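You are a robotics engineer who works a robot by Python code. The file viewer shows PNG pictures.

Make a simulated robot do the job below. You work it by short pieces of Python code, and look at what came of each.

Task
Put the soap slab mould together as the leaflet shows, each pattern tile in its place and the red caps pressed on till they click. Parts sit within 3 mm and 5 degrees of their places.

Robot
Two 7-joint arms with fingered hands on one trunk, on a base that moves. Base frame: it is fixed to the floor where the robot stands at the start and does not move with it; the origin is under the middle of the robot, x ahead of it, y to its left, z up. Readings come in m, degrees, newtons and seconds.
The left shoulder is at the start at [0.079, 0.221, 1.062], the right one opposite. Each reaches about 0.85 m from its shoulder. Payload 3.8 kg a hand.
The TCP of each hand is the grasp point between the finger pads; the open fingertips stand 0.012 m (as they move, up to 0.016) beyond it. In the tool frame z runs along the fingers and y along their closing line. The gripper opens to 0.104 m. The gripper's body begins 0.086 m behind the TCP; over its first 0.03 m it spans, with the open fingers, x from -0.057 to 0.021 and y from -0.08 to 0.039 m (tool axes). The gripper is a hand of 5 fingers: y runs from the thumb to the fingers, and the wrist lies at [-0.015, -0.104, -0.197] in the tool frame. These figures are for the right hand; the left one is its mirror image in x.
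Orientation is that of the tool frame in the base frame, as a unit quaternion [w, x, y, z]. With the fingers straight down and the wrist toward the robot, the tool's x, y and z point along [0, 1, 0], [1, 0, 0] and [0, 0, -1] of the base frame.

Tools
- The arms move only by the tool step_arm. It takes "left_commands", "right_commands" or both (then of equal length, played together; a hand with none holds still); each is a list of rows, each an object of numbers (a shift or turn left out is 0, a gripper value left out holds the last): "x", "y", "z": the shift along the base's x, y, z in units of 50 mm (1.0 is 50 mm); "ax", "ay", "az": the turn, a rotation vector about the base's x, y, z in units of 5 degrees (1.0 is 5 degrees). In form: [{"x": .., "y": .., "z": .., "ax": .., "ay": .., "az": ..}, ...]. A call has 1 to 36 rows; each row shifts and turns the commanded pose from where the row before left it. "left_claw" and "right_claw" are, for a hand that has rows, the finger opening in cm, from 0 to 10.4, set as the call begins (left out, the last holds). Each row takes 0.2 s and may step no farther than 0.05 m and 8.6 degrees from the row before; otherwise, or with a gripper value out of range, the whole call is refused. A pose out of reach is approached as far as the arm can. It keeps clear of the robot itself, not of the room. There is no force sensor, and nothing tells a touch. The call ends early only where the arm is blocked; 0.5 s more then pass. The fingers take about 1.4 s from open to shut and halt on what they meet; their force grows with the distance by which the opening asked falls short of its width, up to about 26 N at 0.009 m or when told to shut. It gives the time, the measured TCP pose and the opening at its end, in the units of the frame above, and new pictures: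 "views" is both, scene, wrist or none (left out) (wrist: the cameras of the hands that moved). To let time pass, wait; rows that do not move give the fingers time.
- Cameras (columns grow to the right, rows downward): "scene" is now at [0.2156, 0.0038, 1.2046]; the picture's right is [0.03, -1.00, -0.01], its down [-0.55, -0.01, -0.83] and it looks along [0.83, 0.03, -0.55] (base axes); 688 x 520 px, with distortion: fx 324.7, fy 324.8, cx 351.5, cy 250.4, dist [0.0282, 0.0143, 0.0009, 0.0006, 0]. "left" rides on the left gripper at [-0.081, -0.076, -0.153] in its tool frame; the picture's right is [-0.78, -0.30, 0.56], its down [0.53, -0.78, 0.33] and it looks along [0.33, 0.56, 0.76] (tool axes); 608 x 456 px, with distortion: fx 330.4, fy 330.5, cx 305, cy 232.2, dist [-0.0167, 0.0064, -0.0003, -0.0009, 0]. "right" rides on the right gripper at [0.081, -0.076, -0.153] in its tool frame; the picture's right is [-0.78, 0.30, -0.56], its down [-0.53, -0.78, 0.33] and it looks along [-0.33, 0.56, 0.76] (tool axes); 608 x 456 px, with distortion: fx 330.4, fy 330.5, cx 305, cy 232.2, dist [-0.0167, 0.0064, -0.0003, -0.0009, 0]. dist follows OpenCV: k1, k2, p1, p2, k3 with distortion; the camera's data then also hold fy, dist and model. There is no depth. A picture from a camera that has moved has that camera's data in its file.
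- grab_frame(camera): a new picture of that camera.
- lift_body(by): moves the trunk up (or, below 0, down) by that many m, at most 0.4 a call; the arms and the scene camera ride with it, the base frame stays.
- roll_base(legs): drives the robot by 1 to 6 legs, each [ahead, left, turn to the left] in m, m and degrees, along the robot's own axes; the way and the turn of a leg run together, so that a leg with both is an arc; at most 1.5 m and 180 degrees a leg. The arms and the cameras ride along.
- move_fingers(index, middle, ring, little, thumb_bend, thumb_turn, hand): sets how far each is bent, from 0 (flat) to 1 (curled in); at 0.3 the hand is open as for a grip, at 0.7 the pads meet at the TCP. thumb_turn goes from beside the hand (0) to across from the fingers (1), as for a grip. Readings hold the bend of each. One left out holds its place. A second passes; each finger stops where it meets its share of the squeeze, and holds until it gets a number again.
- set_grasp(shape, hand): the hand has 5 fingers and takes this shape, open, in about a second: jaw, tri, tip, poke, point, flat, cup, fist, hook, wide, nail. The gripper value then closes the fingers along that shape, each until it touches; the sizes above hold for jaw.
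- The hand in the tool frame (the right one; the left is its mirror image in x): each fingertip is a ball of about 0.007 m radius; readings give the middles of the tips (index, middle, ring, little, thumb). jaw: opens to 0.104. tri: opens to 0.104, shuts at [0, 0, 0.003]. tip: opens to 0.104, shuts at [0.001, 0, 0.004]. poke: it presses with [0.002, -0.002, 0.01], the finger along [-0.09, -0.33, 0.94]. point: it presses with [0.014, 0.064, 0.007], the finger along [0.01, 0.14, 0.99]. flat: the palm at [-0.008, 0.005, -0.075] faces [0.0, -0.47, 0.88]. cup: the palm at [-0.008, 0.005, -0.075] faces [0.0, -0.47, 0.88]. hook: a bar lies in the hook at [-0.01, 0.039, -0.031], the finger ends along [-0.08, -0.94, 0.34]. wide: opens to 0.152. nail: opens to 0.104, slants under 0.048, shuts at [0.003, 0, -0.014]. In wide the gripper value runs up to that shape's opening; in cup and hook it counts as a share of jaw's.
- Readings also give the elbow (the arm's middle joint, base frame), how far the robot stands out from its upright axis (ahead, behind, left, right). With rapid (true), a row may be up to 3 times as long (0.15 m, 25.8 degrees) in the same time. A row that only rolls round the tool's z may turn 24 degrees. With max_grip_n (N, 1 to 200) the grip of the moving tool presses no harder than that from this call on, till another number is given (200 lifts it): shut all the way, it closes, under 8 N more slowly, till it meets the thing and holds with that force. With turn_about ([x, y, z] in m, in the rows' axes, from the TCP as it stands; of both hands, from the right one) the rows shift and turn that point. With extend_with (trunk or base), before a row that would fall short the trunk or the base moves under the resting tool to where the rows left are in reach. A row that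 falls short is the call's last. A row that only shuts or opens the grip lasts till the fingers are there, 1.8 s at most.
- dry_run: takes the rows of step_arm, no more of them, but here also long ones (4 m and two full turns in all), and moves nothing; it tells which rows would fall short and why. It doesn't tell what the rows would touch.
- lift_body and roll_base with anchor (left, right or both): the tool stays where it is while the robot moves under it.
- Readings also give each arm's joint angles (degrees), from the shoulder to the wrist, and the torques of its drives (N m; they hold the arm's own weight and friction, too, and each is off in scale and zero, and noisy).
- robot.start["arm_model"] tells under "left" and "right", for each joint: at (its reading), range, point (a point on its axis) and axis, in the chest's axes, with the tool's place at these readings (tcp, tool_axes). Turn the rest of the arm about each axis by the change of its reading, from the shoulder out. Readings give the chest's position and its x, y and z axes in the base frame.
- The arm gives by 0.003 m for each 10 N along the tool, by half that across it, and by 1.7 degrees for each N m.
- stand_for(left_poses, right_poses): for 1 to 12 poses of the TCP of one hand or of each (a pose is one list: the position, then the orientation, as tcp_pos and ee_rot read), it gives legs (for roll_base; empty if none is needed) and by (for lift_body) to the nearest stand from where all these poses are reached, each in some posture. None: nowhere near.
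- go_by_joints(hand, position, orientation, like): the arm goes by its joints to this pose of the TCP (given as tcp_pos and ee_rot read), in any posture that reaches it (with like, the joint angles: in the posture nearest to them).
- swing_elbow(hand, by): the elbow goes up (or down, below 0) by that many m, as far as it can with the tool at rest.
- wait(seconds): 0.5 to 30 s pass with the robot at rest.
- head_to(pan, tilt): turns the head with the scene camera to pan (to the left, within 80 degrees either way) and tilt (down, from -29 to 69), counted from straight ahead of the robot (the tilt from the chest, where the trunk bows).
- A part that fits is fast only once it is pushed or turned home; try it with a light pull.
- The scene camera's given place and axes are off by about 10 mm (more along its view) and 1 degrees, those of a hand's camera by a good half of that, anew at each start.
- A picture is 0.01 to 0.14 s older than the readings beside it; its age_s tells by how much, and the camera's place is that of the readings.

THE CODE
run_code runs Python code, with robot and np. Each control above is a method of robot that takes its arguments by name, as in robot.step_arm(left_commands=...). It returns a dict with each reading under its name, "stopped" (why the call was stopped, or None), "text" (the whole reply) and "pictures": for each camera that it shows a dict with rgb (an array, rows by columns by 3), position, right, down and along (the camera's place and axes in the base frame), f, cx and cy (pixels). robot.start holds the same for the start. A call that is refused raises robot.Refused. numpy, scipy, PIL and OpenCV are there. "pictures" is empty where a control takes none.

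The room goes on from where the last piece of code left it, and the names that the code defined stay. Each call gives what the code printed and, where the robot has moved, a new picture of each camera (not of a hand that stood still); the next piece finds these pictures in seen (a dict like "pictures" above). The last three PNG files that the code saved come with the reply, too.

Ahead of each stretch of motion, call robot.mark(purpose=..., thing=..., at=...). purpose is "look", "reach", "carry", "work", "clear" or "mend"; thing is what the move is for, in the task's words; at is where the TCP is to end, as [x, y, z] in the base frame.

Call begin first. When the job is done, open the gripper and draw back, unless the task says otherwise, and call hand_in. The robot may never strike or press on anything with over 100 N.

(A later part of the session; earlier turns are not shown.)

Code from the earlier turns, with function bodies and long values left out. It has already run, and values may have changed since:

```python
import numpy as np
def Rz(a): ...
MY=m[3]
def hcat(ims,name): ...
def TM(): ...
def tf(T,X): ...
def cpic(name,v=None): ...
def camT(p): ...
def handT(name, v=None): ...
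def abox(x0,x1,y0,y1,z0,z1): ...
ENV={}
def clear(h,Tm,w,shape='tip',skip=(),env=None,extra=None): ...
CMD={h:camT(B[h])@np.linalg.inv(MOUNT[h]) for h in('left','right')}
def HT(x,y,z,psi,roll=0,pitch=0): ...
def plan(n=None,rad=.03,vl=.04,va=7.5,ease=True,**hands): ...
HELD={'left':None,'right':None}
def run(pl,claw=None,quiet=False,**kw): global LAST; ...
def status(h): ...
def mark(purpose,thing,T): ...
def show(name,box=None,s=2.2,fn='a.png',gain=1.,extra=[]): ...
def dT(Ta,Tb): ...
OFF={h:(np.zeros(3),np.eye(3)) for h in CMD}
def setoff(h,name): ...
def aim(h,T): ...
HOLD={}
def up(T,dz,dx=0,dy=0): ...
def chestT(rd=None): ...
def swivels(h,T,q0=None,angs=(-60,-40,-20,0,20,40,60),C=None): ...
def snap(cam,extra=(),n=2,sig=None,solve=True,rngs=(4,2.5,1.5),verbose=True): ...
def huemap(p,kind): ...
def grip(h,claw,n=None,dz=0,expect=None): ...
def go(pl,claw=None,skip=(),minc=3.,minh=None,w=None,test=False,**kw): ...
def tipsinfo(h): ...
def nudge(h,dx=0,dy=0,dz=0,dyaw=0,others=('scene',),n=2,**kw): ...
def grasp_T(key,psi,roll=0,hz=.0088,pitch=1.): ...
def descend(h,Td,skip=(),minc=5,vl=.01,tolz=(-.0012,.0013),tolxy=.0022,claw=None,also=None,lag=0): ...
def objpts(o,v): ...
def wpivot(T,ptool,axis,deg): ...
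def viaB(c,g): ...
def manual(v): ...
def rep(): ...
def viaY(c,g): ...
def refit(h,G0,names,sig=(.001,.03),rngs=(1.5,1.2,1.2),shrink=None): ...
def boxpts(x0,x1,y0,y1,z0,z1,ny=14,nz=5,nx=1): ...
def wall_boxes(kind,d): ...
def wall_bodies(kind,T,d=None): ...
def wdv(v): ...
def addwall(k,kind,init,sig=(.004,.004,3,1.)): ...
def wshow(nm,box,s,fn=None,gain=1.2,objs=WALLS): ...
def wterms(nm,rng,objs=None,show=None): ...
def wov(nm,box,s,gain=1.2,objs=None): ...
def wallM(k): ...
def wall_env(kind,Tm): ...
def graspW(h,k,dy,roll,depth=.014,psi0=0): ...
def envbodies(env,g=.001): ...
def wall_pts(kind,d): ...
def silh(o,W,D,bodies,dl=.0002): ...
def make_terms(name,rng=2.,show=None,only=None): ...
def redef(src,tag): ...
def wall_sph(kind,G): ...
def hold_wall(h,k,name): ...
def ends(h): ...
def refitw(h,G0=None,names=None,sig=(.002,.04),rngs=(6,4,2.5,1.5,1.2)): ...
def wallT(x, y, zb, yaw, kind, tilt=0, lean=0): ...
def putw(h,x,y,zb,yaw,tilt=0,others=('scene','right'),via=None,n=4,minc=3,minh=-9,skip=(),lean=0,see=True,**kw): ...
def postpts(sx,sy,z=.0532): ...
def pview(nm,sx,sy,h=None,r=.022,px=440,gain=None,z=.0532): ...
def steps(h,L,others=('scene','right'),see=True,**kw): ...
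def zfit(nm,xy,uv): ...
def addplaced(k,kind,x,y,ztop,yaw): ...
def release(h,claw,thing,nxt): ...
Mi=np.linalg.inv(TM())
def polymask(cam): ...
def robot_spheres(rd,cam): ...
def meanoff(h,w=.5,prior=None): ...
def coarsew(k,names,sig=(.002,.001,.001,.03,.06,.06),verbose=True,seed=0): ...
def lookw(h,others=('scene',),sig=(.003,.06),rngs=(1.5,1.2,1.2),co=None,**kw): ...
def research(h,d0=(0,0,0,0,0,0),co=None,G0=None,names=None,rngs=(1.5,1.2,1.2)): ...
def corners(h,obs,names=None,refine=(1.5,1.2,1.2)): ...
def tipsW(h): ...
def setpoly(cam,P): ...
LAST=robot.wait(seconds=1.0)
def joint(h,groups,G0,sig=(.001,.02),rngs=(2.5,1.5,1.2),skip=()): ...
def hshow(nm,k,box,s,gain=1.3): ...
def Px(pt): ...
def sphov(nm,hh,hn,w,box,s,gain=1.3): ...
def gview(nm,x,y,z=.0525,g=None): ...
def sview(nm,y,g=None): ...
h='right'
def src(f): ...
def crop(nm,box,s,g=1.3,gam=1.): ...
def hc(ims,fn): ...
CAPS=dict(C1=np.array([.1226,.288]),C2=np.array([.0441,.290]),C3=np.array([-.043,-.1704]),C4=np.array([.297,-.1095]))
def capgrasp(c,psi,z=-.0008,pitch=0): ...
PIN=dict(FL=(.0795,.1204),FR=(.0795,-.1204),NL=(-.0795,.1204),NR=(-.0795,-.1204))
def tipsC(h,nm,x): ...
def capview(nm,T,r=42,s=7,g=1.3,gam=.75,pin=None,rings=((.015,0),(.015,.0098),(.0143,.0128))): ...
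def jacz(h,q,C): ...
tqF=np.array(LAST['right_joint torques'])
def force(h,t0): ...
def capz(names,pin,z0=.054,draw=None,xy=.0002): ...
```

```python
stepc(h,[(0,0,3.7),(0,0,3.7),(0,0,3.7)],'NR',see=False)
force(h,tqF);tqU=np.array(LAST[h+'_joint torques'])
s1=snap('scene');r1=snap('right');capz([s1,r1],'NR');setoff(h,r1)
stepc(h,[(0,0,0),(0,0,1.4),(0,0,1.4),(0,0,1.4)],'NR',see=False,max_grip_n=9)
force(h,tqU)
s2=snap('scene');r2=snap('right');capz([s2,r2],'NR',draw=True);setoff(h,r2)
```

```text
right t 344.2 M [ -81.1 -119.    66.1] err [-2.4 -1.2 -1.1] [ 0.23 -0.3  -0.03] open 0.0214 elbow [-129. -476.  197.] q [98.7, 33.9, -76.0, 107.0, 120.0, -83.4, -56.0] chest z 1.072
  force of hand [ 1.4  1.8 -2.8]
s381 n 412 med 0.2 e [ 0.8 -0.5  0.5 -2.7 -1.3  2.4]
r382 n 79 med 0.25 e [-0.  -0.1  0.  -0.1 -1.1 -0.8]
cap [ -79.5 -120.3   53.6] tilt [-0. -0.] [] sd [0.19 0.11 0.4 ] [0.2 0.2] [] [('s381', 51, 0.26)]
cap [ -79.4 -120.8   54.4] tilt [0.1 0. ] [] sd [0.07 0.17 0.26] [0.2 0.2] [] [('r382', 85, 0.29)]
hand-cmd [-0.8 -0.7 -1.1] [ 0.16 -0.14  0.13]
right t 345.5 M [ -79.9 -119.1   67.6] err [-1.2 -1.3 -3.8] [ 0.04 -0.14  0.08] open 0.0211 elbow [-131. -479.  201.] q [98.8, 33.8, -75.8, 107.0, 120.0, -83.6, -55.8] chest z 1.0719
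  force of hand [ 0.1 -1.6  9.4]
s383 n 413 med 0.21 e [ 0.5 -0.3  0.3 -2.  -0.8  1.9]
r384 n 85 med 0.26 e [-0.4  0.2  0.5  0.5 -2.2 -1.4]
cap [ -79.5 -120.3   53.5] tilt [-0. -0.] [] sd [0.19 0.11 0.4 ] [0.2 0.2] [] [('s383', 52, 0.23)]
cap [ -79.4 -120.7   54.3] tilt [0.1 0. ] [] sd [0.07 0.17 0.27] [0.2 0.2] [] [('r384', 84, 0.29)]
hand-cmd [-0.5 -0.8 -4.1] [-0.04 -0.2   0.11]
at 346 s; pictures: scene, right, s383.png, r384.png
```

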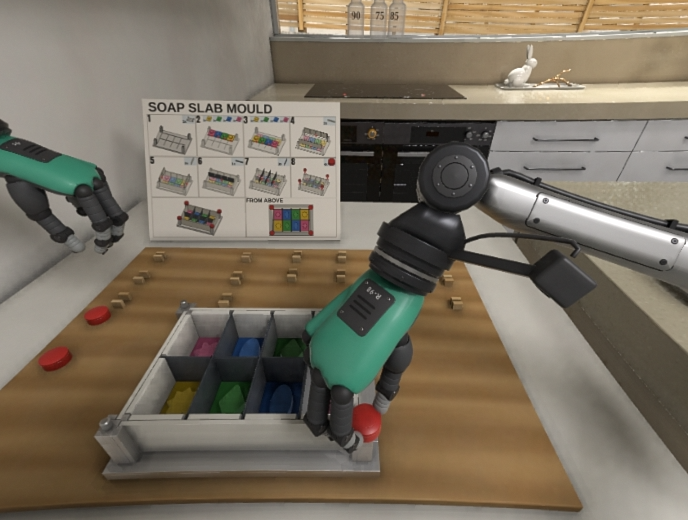

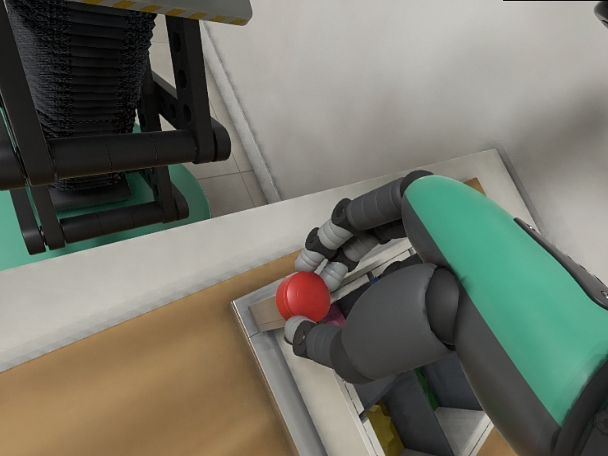

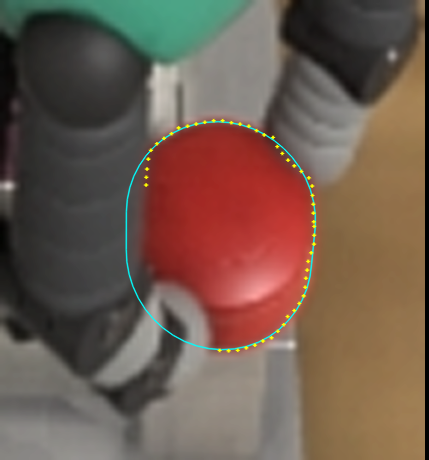

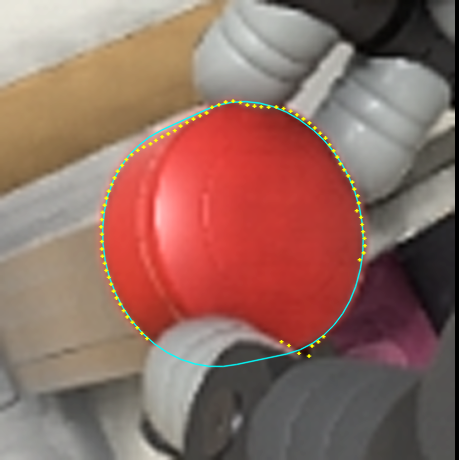

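```python
ENV['capNR']=abox(-79.5-14,-79.5+14,-120.4-14,-120.4+14,53.2,67.5)
pr=cpic(r2);Cam=np.linalg.inv(handT(r2))@camT(pr)
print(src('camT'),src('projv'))
def viewfrom(T,pts):
    Tc=T@Cam;q=tf(np.linalg.inv(Tc),tf(TM(),np.array(pts)));return (q[:,:2]/q[:,2:]*330.4+[305,232]).round()
pts=[[*PIN[k],.06] for k in('FL','NL','FR','NR')]
for pos,ps_ in [((-.02,-.26,.14),60),((-.02,-.26,.14),45),((.03,-.27,.15),60),((.06,-.25,.15),70),((.06,-.25,.13),60),((.1,-.22,.14),75),((.1,-.25,.14),70)]:
    print(pos,ps_,viewfrom(HT(*pos,ps_),pts).tolist())
for ps_ in(-90,-100,-110): 
    T=capgrasp(CAPS['C1'],ps_);print(ps_,clear('left',Mi@T,.04,'tri',skip=('C1',)))
swivels('left',capgrasp(CAPS['C1'],-100),angs=(-20,0,20,40))
swivels('left',capgrasp(CAPS['C2'],-100),angs=(-20,0,20,40))
status('left')
```

```text
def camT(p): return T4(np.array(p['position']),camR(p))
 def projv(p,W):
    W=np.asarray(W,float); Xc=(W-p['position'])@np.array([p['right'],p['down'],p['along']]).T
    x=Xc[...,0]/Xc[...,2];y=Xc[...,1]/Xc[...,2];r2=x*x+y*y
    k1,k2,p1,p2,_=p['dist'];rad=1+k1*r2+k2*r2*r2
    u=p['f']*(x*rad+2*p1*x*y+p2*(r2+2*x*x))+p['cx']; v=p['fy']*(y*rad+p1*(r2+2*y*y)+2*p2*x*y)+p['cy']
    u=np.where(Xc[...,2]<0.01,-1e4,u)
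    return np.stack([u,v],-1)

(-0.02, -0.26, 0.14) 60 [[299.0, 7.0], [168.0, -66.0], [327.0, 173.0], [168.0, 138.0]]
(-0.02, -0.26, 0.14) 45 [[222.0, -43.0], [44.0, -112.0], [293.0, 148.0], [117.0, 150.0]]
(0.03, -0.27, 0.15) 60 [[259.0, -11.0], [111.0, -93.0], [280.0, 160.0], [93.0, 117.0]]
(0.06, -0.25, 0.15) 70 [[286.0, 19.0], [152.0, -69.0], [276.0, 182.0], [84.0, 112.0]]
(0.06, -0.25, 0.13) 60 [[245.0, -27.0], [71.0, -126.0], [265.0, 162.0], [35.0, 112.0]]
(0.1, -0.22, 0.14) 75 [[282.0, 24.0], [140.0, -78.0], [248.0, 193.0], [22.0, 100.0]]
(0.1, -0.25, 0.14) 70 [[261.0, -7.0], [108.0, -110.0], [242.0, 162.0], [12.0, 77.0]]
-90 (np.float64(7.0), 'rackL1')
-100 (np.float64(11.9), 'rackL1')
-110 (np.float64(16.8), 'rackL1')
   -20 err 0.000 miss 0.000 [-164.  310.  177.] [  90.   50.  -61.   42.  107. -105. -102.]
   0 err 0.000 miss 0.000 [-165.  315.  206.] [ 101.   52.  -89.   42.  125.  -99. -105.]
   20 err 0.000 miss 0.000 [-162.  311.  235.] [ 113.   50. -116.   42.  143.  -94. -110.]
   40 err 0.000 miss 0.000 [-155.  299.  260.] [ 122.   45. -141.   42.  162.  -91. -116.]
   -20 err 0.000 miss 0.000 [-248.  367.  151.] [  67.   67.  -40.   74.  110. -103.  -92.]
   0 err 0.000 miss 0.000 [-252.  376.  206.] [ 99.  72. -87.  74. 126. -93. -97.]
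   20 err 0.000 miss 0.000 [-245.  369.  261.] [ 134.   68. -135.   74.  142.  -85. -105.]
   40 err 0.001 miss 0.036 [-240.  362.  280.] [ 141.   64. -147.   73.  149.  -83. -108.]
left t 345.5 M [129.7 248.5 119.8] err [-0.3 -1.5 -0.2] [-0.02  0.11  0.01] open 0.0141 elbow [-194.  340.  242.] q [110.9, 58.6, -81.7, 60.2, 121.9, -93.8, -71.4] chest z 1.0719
at 346 s; pictures: none, as the robot has not moved
```

```python
for pos,ps_ in [((.0,-.23,.13),90),((.0,-.23,.13),100),((.04,-.22,.13),95),((.06,-.22,.14),100),((-.03,-.22,.13),100)]:
    print(pos,ps_,viewfrom(HT(*pos,ps_),pts).tolist())
hl='left'
OFF[hl]=(Rz(MY)@np.array([-.001,-.002,0]),np.eye(3))
TgL=capgrasp(CAPS['C1'],-100,-.001)
ThL=aim(hl,up(TgL,.022))
TpR=HT(.0,-.23,.135,100)
pl=plan(right=[up(CMD[h],.035),TpR],left=[up(ThL,.045,.002,-.008),ThL],rad=.025,vl=.03)
HELD[h]=None
go(pl,claw={hl:4.0,h:4.0},skip=('capNR','pinNR','C1'),test=True)
```

```text
(0.0, -0.23, 0.13) 90 [[398.0, 110.0], [311.0, 25.0], [364.0, 248.0], [229.0, 149.0]]
(0.0, -0.23, 0.13) 100 [[425.0, 145.0], [349.0, 57.0], [374.0, 270.0], [254.0, 155.0]]
(0.04, -0.22, 0.13) 95 [[392.0, 111.0], [305.0, 19.0], [338.0, 242.0], [196.0, 125.0]]
(0.06, -0.22, 0.14) 100 [[390.0, 121.0], [310.0, 29.0], [322.0, 240.0], [189.0, 115.0]]
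(-0.03, -0.22, 0.13) 100 [[436.0, 164.0], [362.0, 78.0], [391.0, 297.0], [274.0, 185.0]]
right 8 rows; hand (10.5, 'LW1p', 1) load (99, '', 0) 
left 8 rows; hand (15.2, 'rackL1', 8) load (99, '', 0)
at 346 s; pictures: scene
```

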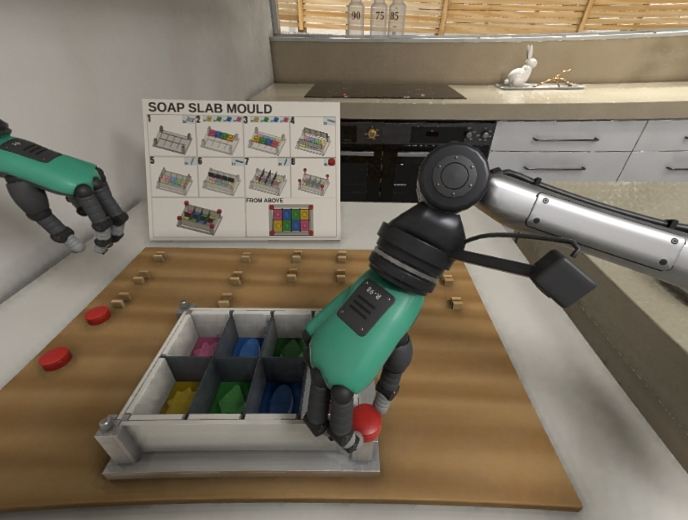

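```python
release(h,4.0,'second red cap',TpR)
pl=plan(right=[up(CMD[h],.042),TpR],left=[up(ThL,.045,.002,-.008),ThL],rad=.02,vl=.026)
for T in pl[h][:4]: print(((Mi@T)[:3,3]*1000).round(),end=' ')
mark('reach','third red cap',TgL)
go(pl,claw={hl:4.0},skip=('capNR','pinNR','C1'))
h='left'
n1=snap('left');n2=snap('scene');n3=snap('right');setoff(h,n1)
capz([n2,n3],'NR');capz([n2],'FR')
x=fitcap([n1,n2,n3],[*CAPS['C1'],-.0139],sig=(.003,.003,.0004,.001,.001),rngs=(6,3,2,1.5),pad=40,skip=darkskip)
tipsC(h,n1,x)
```

```text
right t 347.7 M [ -80.4 -121.3   69.7] err [-1.7 -3.5 -1.7] [ 0.08 -0.25 -0.03] open 0.0388 elbow [-131. -475.  201.] q [98.9, 33.7, -75.7, 106.8, 120.2, -83.8, -55.8] chest z 1.072
tips [0.0093 0.0269 0.0047] [-0.009   0.0263  0.0046] [-0.0258 -0.008  -0.0562] [-0.0001 -0.0274  0.0032] [0.55, 0.54, 0.95, 0.96, 0.55, 1.0]
[ -79. -118.   85.] [ -78. -118.  108.] [ -68. -133.  116.] [ -54. -153.  120.] right 9 rows; hand (10.0, 'LW1p', 1) load (99, '', 0) 
left 9 rows; hand (15.2, 'rackL1', 9) load (99, '', 0) 
right t 350.0 M [  -0.1 -231.5  134.4] err [-0.1 -1.5 -0.6] [-0.23 -0.04 -0.45] open 0.0388 elbow [-187. -550.  225.] q [103.2, 52.0, -70.4, 102.9, 121.3, -83.5, -46.5] chest z 1.0725
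left t 350.0 M [122.7 287.7  19.4] err [-1.  -3.3 -1.6] [ 0.11 -0.12 -0.01] open 0.0374 elbow [-167.  316.  209.] q [100.3, 51.5, -81.3, 42.7, 120.0, -102.3, -102.9] chest z 1.0725
l385 n 128 med 0.37 e [-0.1 -1.6  1.  -1.4  3.5  3.6]
s386 n 612 med 0.19 e [ 0.7 -0.6  0.5 -2.4 -1.5  1.1]
r387 n 350 med 0.15 e [-1.1 -0.9 -1.8  0.5 -1.3  0.6]
hand-cmd [-1.1 -2.9  0.2] [ 0.28 -0.11 -0.09]
cap [ -79.5 -120.4   54. ] tilt [-0. -0.] [] sd [0.19 0.09 0.39] [0.2 0.2] [] [('s386', 72, 0.17)]
cap [ -79.7 -120.5   54.1] tilt [ 0.1 -0. ] [] sd [0.1  0.19 0.25] [0.2 0.2] [] [('r387', 69, 0.21)]
cap [  79.5 -120.3   53.1] tilt [-0. -0.] [] sd [0.2  0.14 0.28] [0.2 0.2] [] [('s386', 48, 0.14)]
cap [124.2 289.  -14.4] tilt [ 0. -0.] [] sd [0.09 0.09 0.15] [0.1 0.1] [] [('l385', 69, 0.17), ('s386', 36, 0.42), ('r387', 23, 0.45)]
tips in cap frame [[-14.6, -25.9, 31.7], [2.2, -29.4, 31.8], [3.6, 25.6, 32.5]] r [29.7 29.5 25.8] open 0.0374
at 350 s; pictures: scene, right, left, cap.png
```

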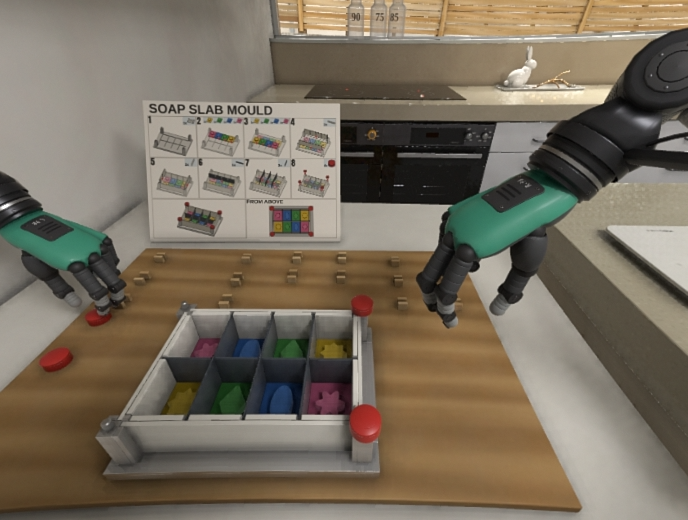

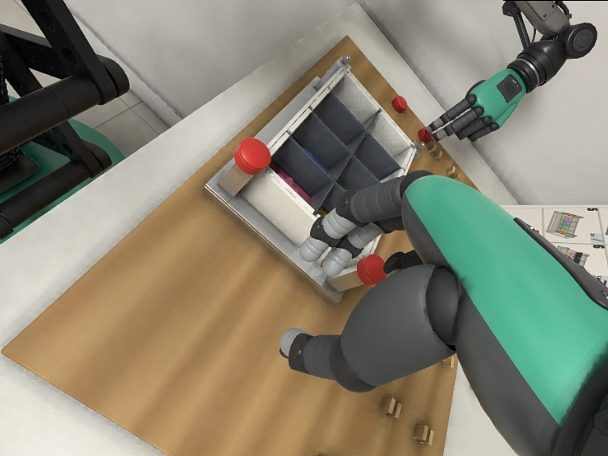

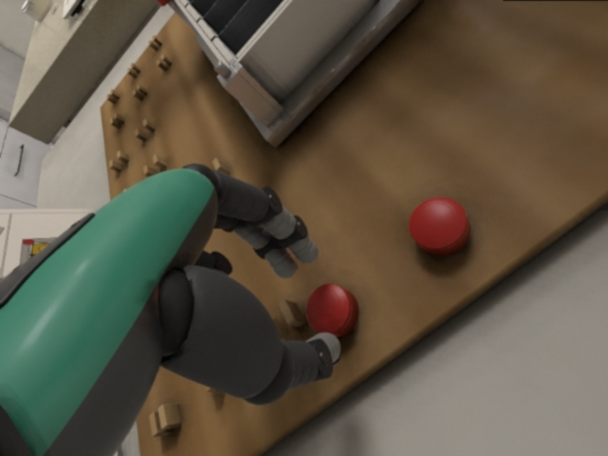

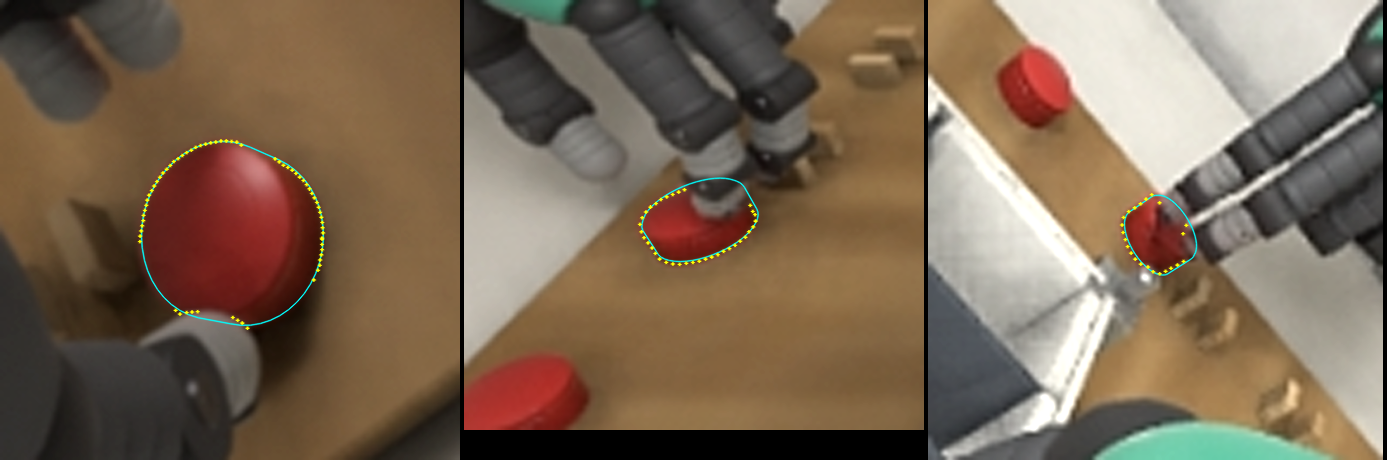

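```python
CAPS['C1']=x[:2].copy()
OFF[h]=(Rz(MY)@np.array([-.0011,-.0027,0.]),OFF[h][1])
Tg=capgrasp(CAPS['C1'],-100,-.0014)
pl=plan(vl=.008,left=[aim(h,Tg)])
go(pl,skip=('C1',))
n1=snap('left');n2=snap('scene');n3=snap('right');setoff(h,n1);print('at grasp',*dT(handT(n1),Tg))
x=fitcap([n1],[*CAPS['C1'],-.0141],sig=(.003,.003,.0005,.001,.001),rngs=(4,2,1.5),pad=50,skip=darkskip)
tipsC(h,n1,x);print((np.linalg.inv(handT(n1))@capT(x))[:3,3]*1000)
```

```text
left 5 rows; hand (8.5, 'rackL1', 5) load (99, '', 0) 
left t 351.5 M [123.5 288.9  -1.2] err [-1.9 -3.7  0.2] [-0.06 -0.11  0.12] open 0.0374 elbow [-162.  314.  197.] q [97.8, 50.4, -80.8, 40.4, 120.0, -101.1, -105.2] chest z 1.0725
l388 n 76 med 0.42 e [-0.  -0.5  0.8 -0.3  1.8  3.6]
s389 n 614 med 0.17 e [ 0.8 -0.5  0.5 -2.3 -1.8  1.2]
r390 n 342 med 0.16 e [-0.2  0.4 -1.1 -1.   1.1  1.5]
hand-cmd [-0.6 -3.5  0.9] [-0.   -0.24 -0.23]
at grasp [ 0.5 -0.8  0.9] [-0.28 -0.13 -0.14]
cap [124.4 288.7 -13.9] tilt [-0. -0.] [] sd [0.15 0.29 0.48] [0.1 0.1] [] [('l388', 41, 0.21)]
tips in cap frame [[-12.7, -24.6, 9.7], [4.0, -28.2, 9.9], [5.5, 26.8, 10.0]] r [27.7 28.5 27.4] open 0.0374
[-0.3103  0.4257 13.4094]
at 351 s; pictures: scene, left, cap.png
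```

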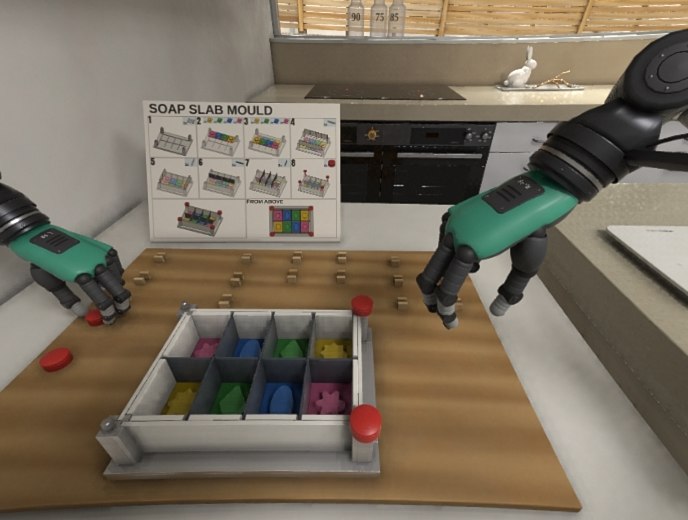

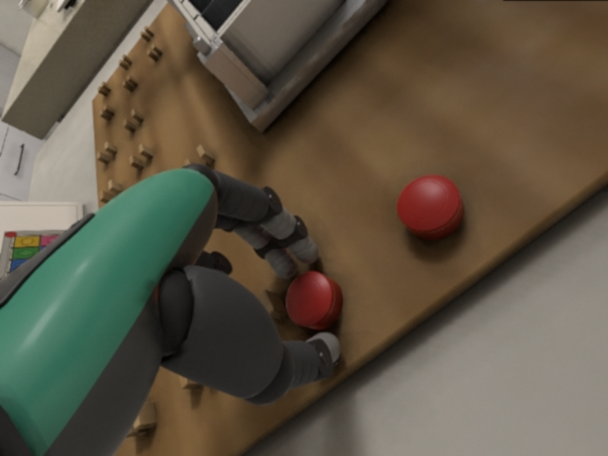

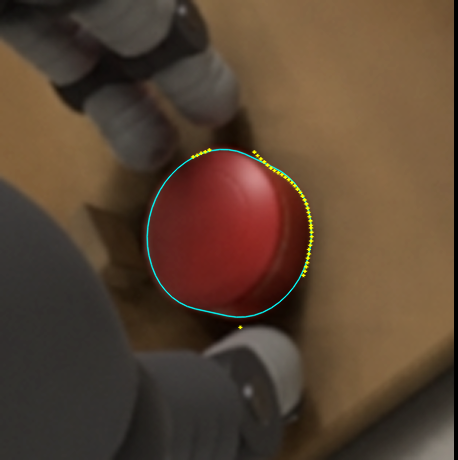

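```python
def darkskip(n,e): return e[:,2:5].sum(1)<(65 if n[0]=='l' else 110)
grip(h,2.3,12,dz=-.0009)
run({h:[CMD[h].copy()]})
n1=snap('left');n2=snap('scene');n3=snap('right');setoff(h,n1)
x=fitcap([n1,n2,n3],[*x[:2],-.0141],sig=(.003,.003,.0004,.001,.001),rngs=(4,2,1.5),pad=40,skip=darkskip)
tipsC(h,n1,x)
hold_cap(h,n1,x);ENV.pop('C1');print(HOLD[h]['G'][:3,3]*1000)
OFF[h]=(Rz(MY)@np.array([-.001,-.0024,0]),np.eye(3))
psF=-49
Tf=caphand(h,*PIN['FL'],.0532,psF)
Th=aim(h,caphand(h,*PIN['FL'],.073,psF))
T1=up(CMD[h],.05,0,0)
T2=aim(h,caphand(h,.1,.19,.088,-68))
T3=aim(h,caphand(h,*PIN['FL'],.09,psF))
print('final',clear(h,Mi@Tf,.027,'tri'))
pl=plan(left=[T1,T2,T3,Th],rad=.025,vl=.028,va=7)
pl[h]=[up(CMD[h],.005)]+pl[h]
go(pl,test=True)
for T in pl[h]: print(((Mi@T@HOLD[h]['G'])[:3,3]*1000).round(),end=' ')
```

```text
left t 352.8 M [124.1 289.3  -2.7] err [-1.4 -3.3 -0.4] [-0.06 -0.11  0.12] open 0.0245 elbow [-164.  312.  199.] q [97.8, 50.2, -80.8, 40.0, 119.9, -101.2, -105.4] chest z 1.0725
tips [-0.0085  0.0211  0.0043] [0.0088 0.0193 0.0037] [ 0.0244 -0.0072 -0.0605] [ 0.0001 -0.0185  0.0024] [0.59, 0.61, 0.98, 0.99, 0.61, 1.0]
left t 353.5 M [124.1 289.4  -2.7] err [-1.4 -3.2 -0.4] [-0.06 -0.11  0.12] open 0.0245 elbow [-164.  312.  199.] q [97.8, 50.2, -80.8, 40.0, 119.9, -101.2, -105.4] chest z 1.0725
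l391 n 74 med 0.41 e [-0.  -0.6  0.4  0.2  1.5  3.3]
s392 n 610 med 0.19 e [ 0.7 -0.5  0.5 -2.3 -1.6  1.1]
r393 n 344 med 0.16 e [-0.2  0.5 -1.2 -1.   1.1  1.6]
hand-cmd [-0.6 -2.8  0.9] [-0.03 -0.26 -0.06]
cap [123.1 288.2 -14. ] tilt [-0. -0.] [] sd [0.11 0.12 0.18] [0.1 0.1] [] [('l391', 77, 0.72), ('s392', 23, 0.29), ('r393', 2, 0.59)]
tips in cap frame [[-10.2, -17.7, 8.4], [6.4, -19.1, 8.5], [5.1, 19.8, 10.1]] r [20.4 20.1 20.5] open 0.0245
[-1.5296  1.8573 12.5964]
final (np.float64(0.3), 'postFL2')
left 13 rows; hand (6.9, 'rackL1', 1) load (10.0, 'pinFL', 13) 
[124. 291. -10.] [124. 291.  -0.] [124. 291.  25.] [121. 279.  42.] [116. 259.  52.] [112. 239.  63.] [107. 220.  73.] [103. 200.  84.] [ 97. 178.  88.] [ 90. 155.  89.] [ 83. 132.  90.] [ 81. 123.  81.] [ 80. 123.  73.]
at 353 s; pictures: scene, left, cap.png
```

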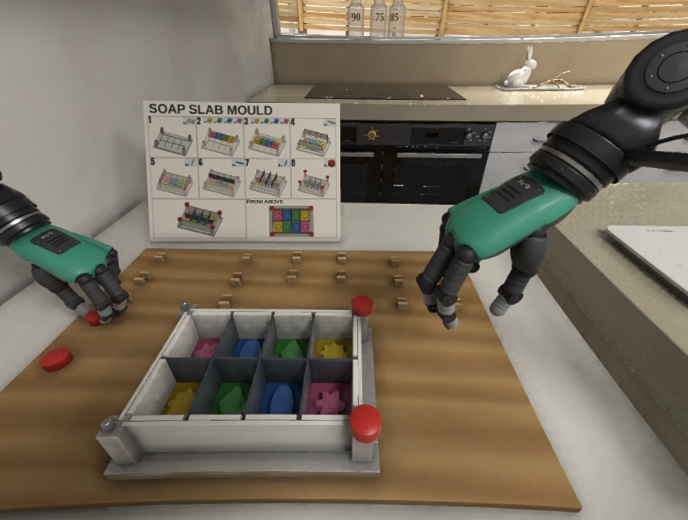

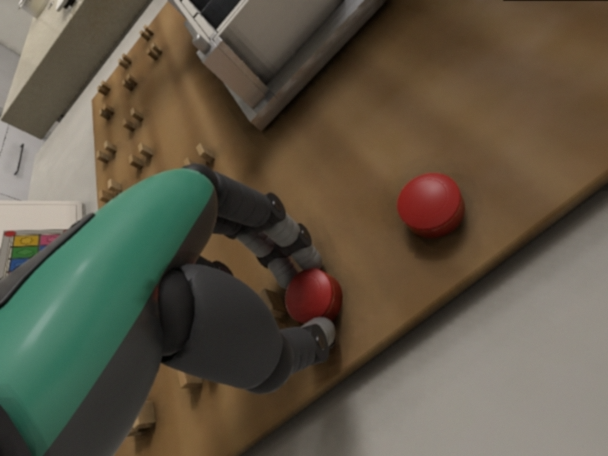

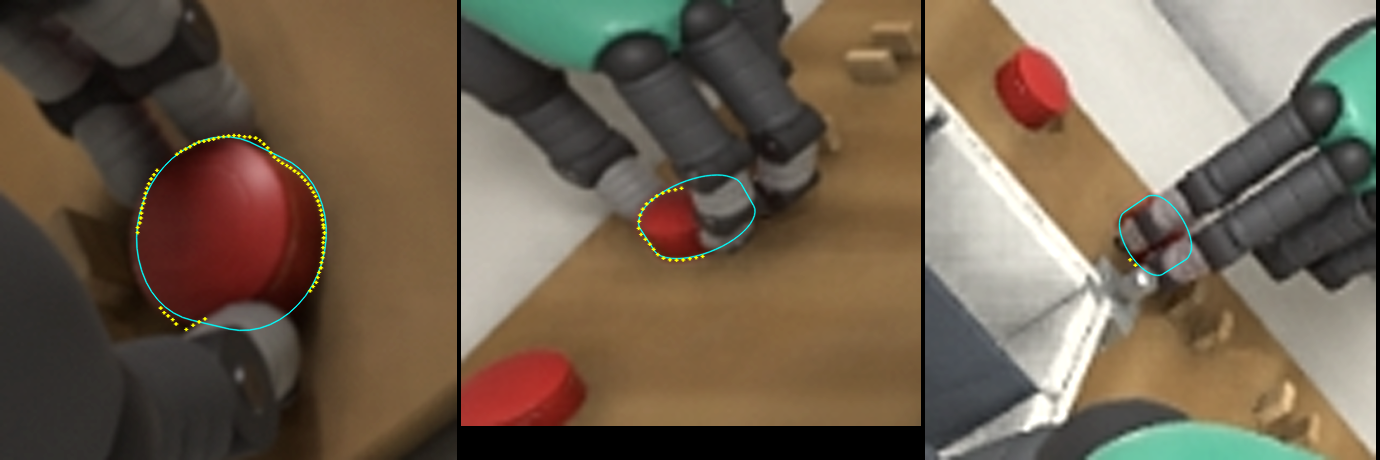

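```python
mark('carry','third red cap',Tf)
go(pl)
x=lookc(h,('scene','right'),pin='FL',sig=(.002,.002,.0015,.05,.05),rngs=(6,4,2,1.5))
```

```text
left 13 rows; hand (6.9, 'rackL1', 1) load (10.0, 'pinFL', 13) 
left t 356.6 M [ 78.5 121.9  86.6] err [-1.9 -3.3  1. ] [-0.13 -0.02  0.12] open 0.0232 elbow [-258.  380.  227.] q [110.6, 73.6, -85.8, 107.9, 103.4, -62.9, -14.1] chest z 1.0703
l394 n 386 med 0.33 e [ 0.3  1.8  0.4  3.5  3.3 -2.4]
s395 n 608 med 0.18 e [ 0.5 -0.8  0.5 -2.9 -1.2  0.9]
r396 n 343 med 0.16 e [-0.   0.7 -0.8 -0.5  0.9  1.3]
cap [ 79.  121.1  73.3] tilt [ 0.9 -0.8] [] sd [0.14 0.1  0.13] [0.7 0.8] [] [('l394', 104, 0.2), ('s395', 53, 0.24), ('r396', 34, 0.23)]
  slip [0.  0.6 0.2] [ 1.3 -0.9] from pin [-0.5  0.7]
hand-cmd [-1.5 -2.2  0. ] [-0.36  0.13  0.04]
tips in cap frame [[7.4, -19.5, 8.4], [19.6, -7.6, 8.5], [-12.1, 16.1, 9.7]] r [20.9 21.  20.1] open 0.0232
  hand z 85.6
at 357 s; pictures: scene, left, cap.png
```

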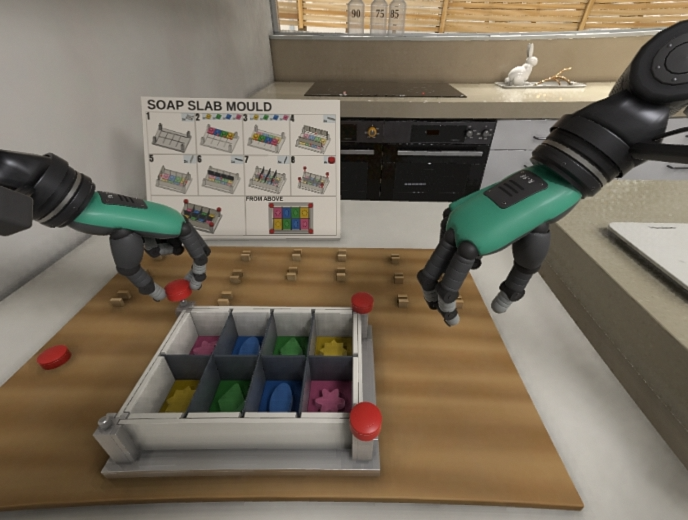

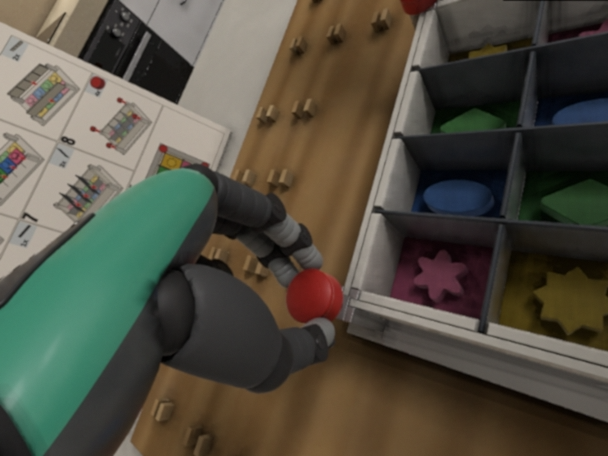

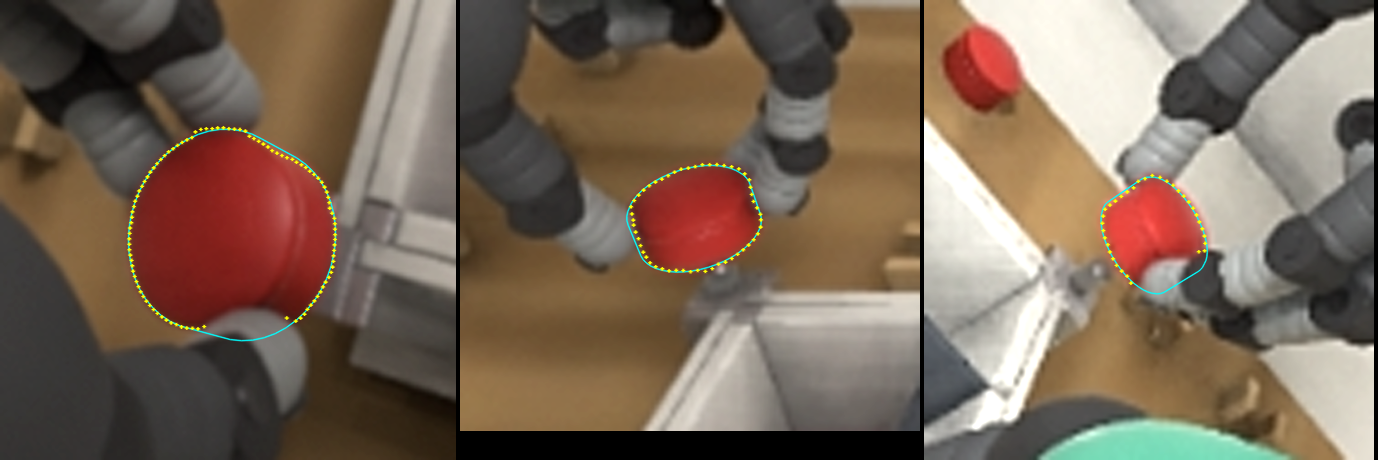

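```python
OFF[h]=(Rz(MY)@np.array([-.0013,-.0023,0]),OFF[h][1])
x=putc(h,'FL',.0648,psF,others=('scene','right'),lev=.7)
```

```text
left 3 rows; hand (6.4, 'pinFL', 3) load (1.8, 'pinFL', 3) 
left t 357.7 M [ 79.8 121.8  77.3] err [-1.  -2.9  0.2] [-0.18  0.02 -0.06] open 0.0243 elbow [-257.  379.  226.] q [109.5, 73.6, -86.0, 107.5, 103.8, -61.9, -14.7] chest z 1.0703
l397 n 346 med 0.28 e [ 0.8  1.3 -0.2  4.4  3.  -3.3]
s398 n 607 med 0.18 e [ 0.4 -0.8  0.4 -2.8 -1.1  0.7]
r399 n 345 med 0.17 e [-0.1  0.6 -1.  -0.8  1.1  1.3]
cap [ 79.2 120.6  65. ] tilt [-0.1  0.2] [] sd [0.13 0.09 0.14] [0.6 0.7] [] [('l397', 103, 0.23), ('s398', 53, 0.21), ('r399', 33, 0.25)]
  slip [-0.4 -0.   0.8] [-0.5  0.4] from pin [-0.3  0.2]
hand-cmd [-1.1 -2.  -0.6] [-0.45  0.06 -0.04]
tips in cap frame [[7.3, -18.4, 8.8], [19.1, -6.3, 7.2], [-11.6, 16.0, 8.9]] r [19.8 20.1 19.8] open 0.0243
  hand z 76.5
at 358 s; pictures: scene, left, cap.png
```

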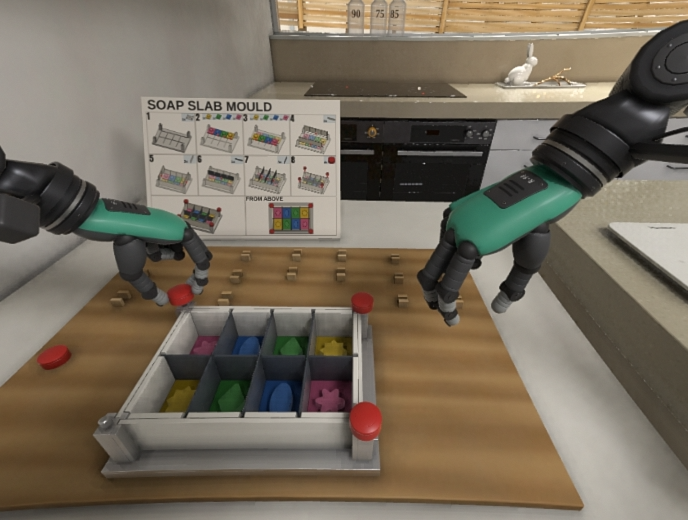

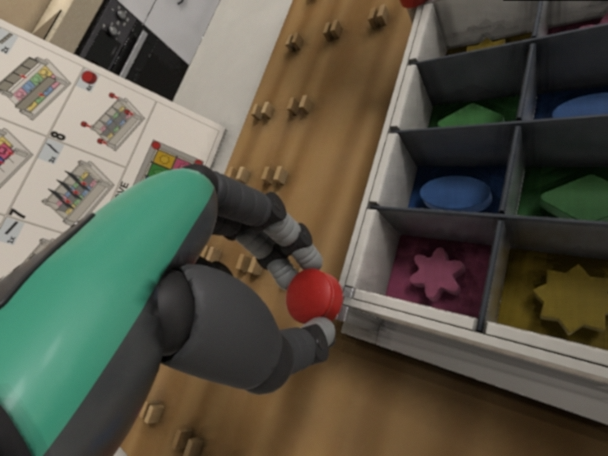

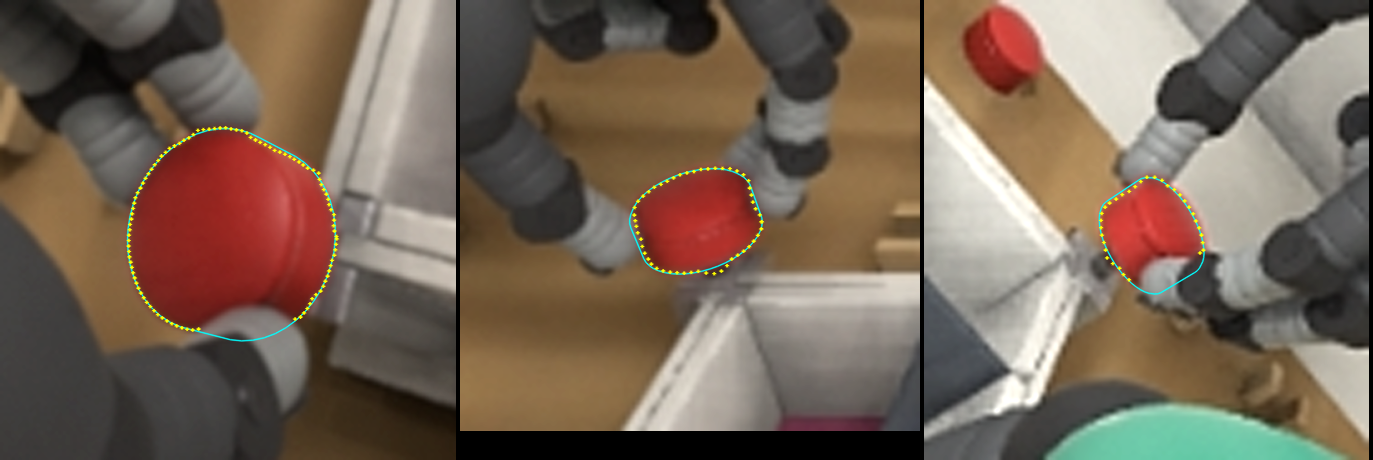

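```python
tqF=np.array(LAST[h+'_joint torques'])
x=stepc(h,[(.2,-.1,-2.2),(0,0,-2.2),(0,0,-2.2),(0,0,-2.2),(0,0,-2.2)],'FL',others=('scene','right'))
force(h,tqF);capz(HOLD[h]['names'],'FL')
```

```text
left t 359.2 M [ 80.3 122.1  66.4] err [-0.7 -2.5  0.3] [-0.23 -0.14  0.06] open 0.0236 elbow [-259.  381.  224.] q [108.3, 73.8, -86.4, 108.0, 103.0, -60.6, -14.9] chest z 1.0704
l400 n 329 med 0.28 e [ 1.1  0.3 -0.5  3.4  4.4 -3. ]
s401 n 603 med 0.18 e [ 0.4 -0.7  0.3 -2.6 -1.   0.8]
r402 n 338 med 0.15 e [-0.3  0.4 -1.  -1.1  1.4  1.2]
cap [ 79.1 120.2  55. ] tilt [-0.1  1.1] [] sd [0.14 0.09 0.15] [0.6 0.7] [] [('l400', 103, 0.17), ('s401', 52, 0.35), ('r402', 33, 0.24)]
  slip [0.1 0.1 0.3] [-0.  1.] from pin [-0.4 -0.2]
hand-cmd [-1.6 -2.5  0.2] [-0.38 -0.    0.04]
tips in cap frame [[7.3, -18.0, 7.6], [18.9, -6.4, 7.3], [-11.9, 15.9, 8.5]] r [19.4 19.9 19.9] open 0.0236
  hand z 66.3
  force of hand [ 1.7 -1.9 -0.6]
cap [ 79.4 120.2  54.8] tilt [-0.  0.] [] sd [0.15 0.06 0.23] [0.2 0.2] [] [('l400', 103, 0.2)]
cap [ 79.6 120.3  54.8] tilt [0. 0.] [] sd [0.19 0.17 0.25] [0.2 0.2] [] [('s401', 52, 0.37)]
cap [ 79.5 120.4  55. ] tilt [0. 0.] [] sd [0.18 0.2  0.22] [0.2 0.2] [] [('r402', 33, 0.3)]
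at 359 s; pictures: scene, left, cap.png
```

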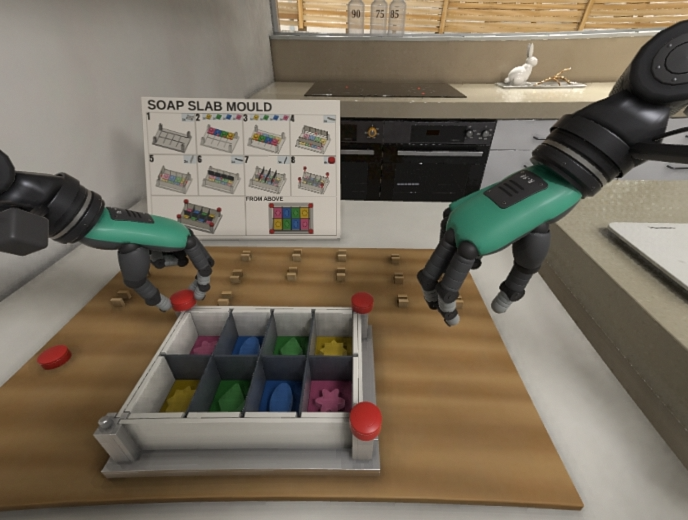

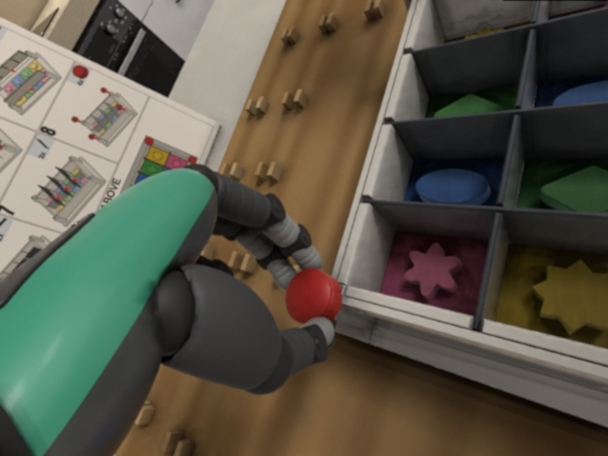

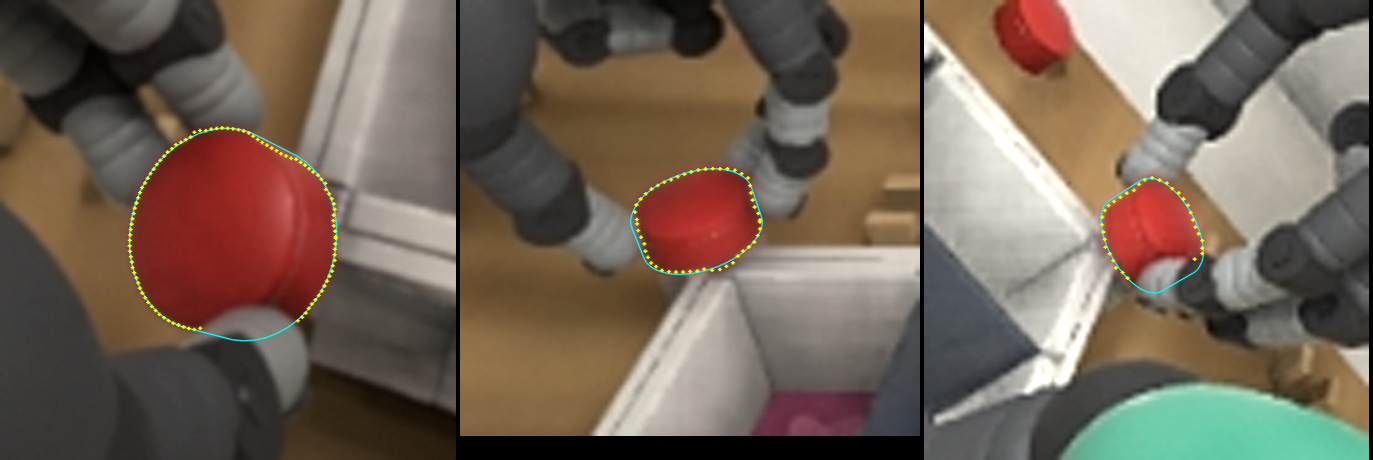

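```python
mark('work','third red cap',up(CMD[h],-.002))
stepc(h,[(0,0,-1),(0,0,-1.5),(0,0,-2),(0,0,-2),(0,0,-2),(0,0,-2),(0,0,-2.5)],'FL',claw={h:1.9},max_grip_n=26,see=False)
force(h,tqF)
nn=[snap('left'),snap('scene'),snap('right')];xs=capz(nn,'FL',draw=True);setoff(h,nn[0]);tipsC(h,nn[0],xs[0])
```

```text
left t 361.1 M [ 80.1 121.1  62. ] err [-0.9 -3.5  8.9] [-0.29 -0.54  0.17] open 0.0236 elbow [-260.  379.  222.] q [107.3, 74.0, -86.4, 108.2, 102.6, -59.4, -15.2] chest z 1.0707
  force of hand [  0.9  -1.8 -16.2]
l403 n 335 med 0.41 e [-0.3  1.9  0.3  3.1  5.7 -4.1]
s404 n 601 med 0.19 e [ 0.4 -0.6  0.4 -2.4 -1.1  0.7]
r405 n 335 med 0.17 e [-0.5 -0.7  0.4  0.3 -0.8  0.1]
cap [ 79.2 120.6  53.3] tilt [-0.  -0.1] [] sd [0.15 0.05 0.21] [0.2 0.2] [] [('l403', 104, 0.17)]
cap [ 79.5 120.4  53.1] tilt [ 0. -0.] [] sd [0.18 0.16 0.24] [0.2 0.2] [] [('s404', 52, 0.23)]
cap [ 79.4 120.4  53.3] tilt [ 0. -0.] [] sd [0.17 0.2  0.21] [0.2 0.2] [] [('r405', 32, 0.26)]
hand-cmd [-2.  -2.5  9. ] [-0.48 -0.32  0.19]
tips in cap frame [[6.4, -18.1, 6.1], [17.5, -5.5, 6.1], [-11.5, 15.9, 5.9]] r [19.2 18.3 19.6] open 0.0236
at 361 s; pictures: scene, left, l403.png, s404.png, r405.png
```

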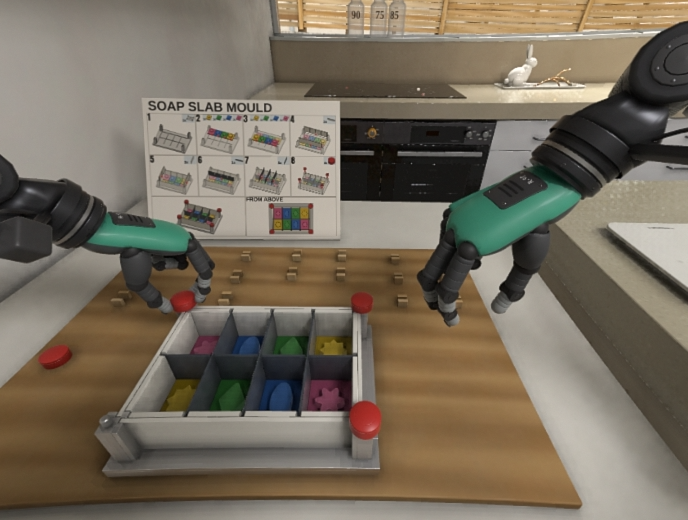

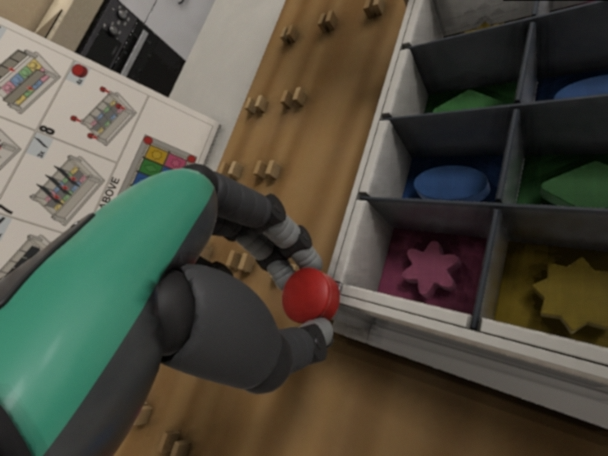

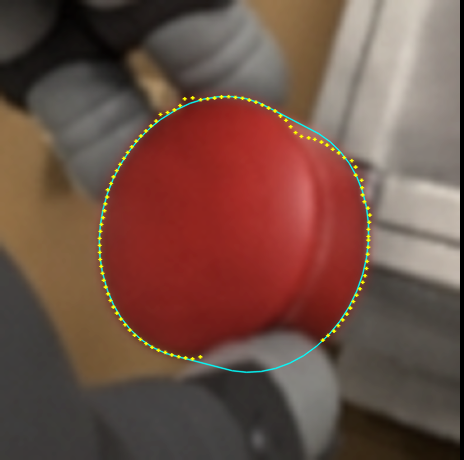

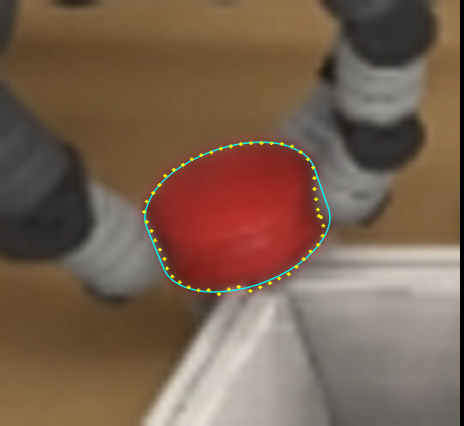

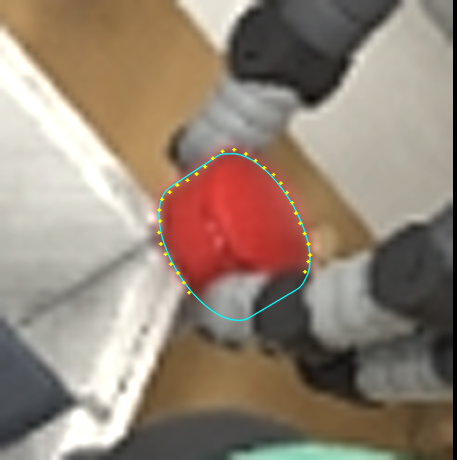

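```python
stepc(h,[(0,0,3.7),(0,0,3.7),(0,0,3.7)],'FL',see=False)
force(h,tqF);tqU=np.array(LAST[h+'_joint torques'])
stepc(h,[(0,0,0),(0,0,1.4),(0,0,1.4),(0,0,1.4)],'FL',see=False,max_grip_n=9)
force(h,tqU);force(h,tqF)
nn=[snap('left'),snap('scene'),snap('right')];xs=capz(nn,'FL');setoff(h,nn[0]);tipsC(h,nn[0],xs[0])
```

```text
left t 362.2 M [ 79.4 121.4  64.5] err [-1.6 -3.2  0.3] [-0.13 -0.09  0.05] open 0.0232 elbow [-259.  380.  220.] q [107.5, 73.8, -85.9, 108.0, 102.9, -60.4, -15.1] chest z 1.0709
  force of hand [ 3.1 -1.2 -0.9]
left t 363.3 M [ 80.8 122.   66. ] err [-0.2 -2.6 -2.4] [-0.02 -0.04  0.16] open 0.0224 elbow [-259.  379.  220.] q [107.6, 73.8, -85.8, 108.0, 102.8, -60.8, -14.9] chest z 1.0705
  force of hand [-1.3 -0.5  8.6]
  force of hand [ 1.7 -1.7  7.7]
l406 n 190 med 0.29 e [-0.  -0.4  0.6  0.4  4.1 -0.5]
s407 n 606 med 0.19 e [ 0.3 -0.9  0.3 -2.9 -0.9  0.8]
r408 n 345 med 0.15 e [-1.  -0.3 -0.3  0.4 -0.   0.4]
cap [ 79.8 120.6  54.9] tilt [-0.   0.1] [] sd [0.17 0.06 0.24] [0.2 0.2] [] [('l406', 102, 0.25)]
cap [ 79.5 120.4  53.3] tilt [ 0. -0.] [] sd [0.18 0.17 0.23] [0.2 0.2] [] [('s407', 52, 0.2)]
cap [ 79.4 120.4  53.3] tilt [ 0. -0.] [] sd [0.17 0.2  0.22] [0.2 0.2] [] [('r408', 32, 0.24)]
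hand-cmd [ 0.3 -1.8 -3.7] [-0.04  0.21  0.09]
tips in cap frame [[7.7, -18.5, 6.1], [19.6, -6.4, 6.0], [-11.1, 16.3, 6.0]] r [20.  20.6 19.7] open 0.0224
at 363 s; pictures: scene, left
```

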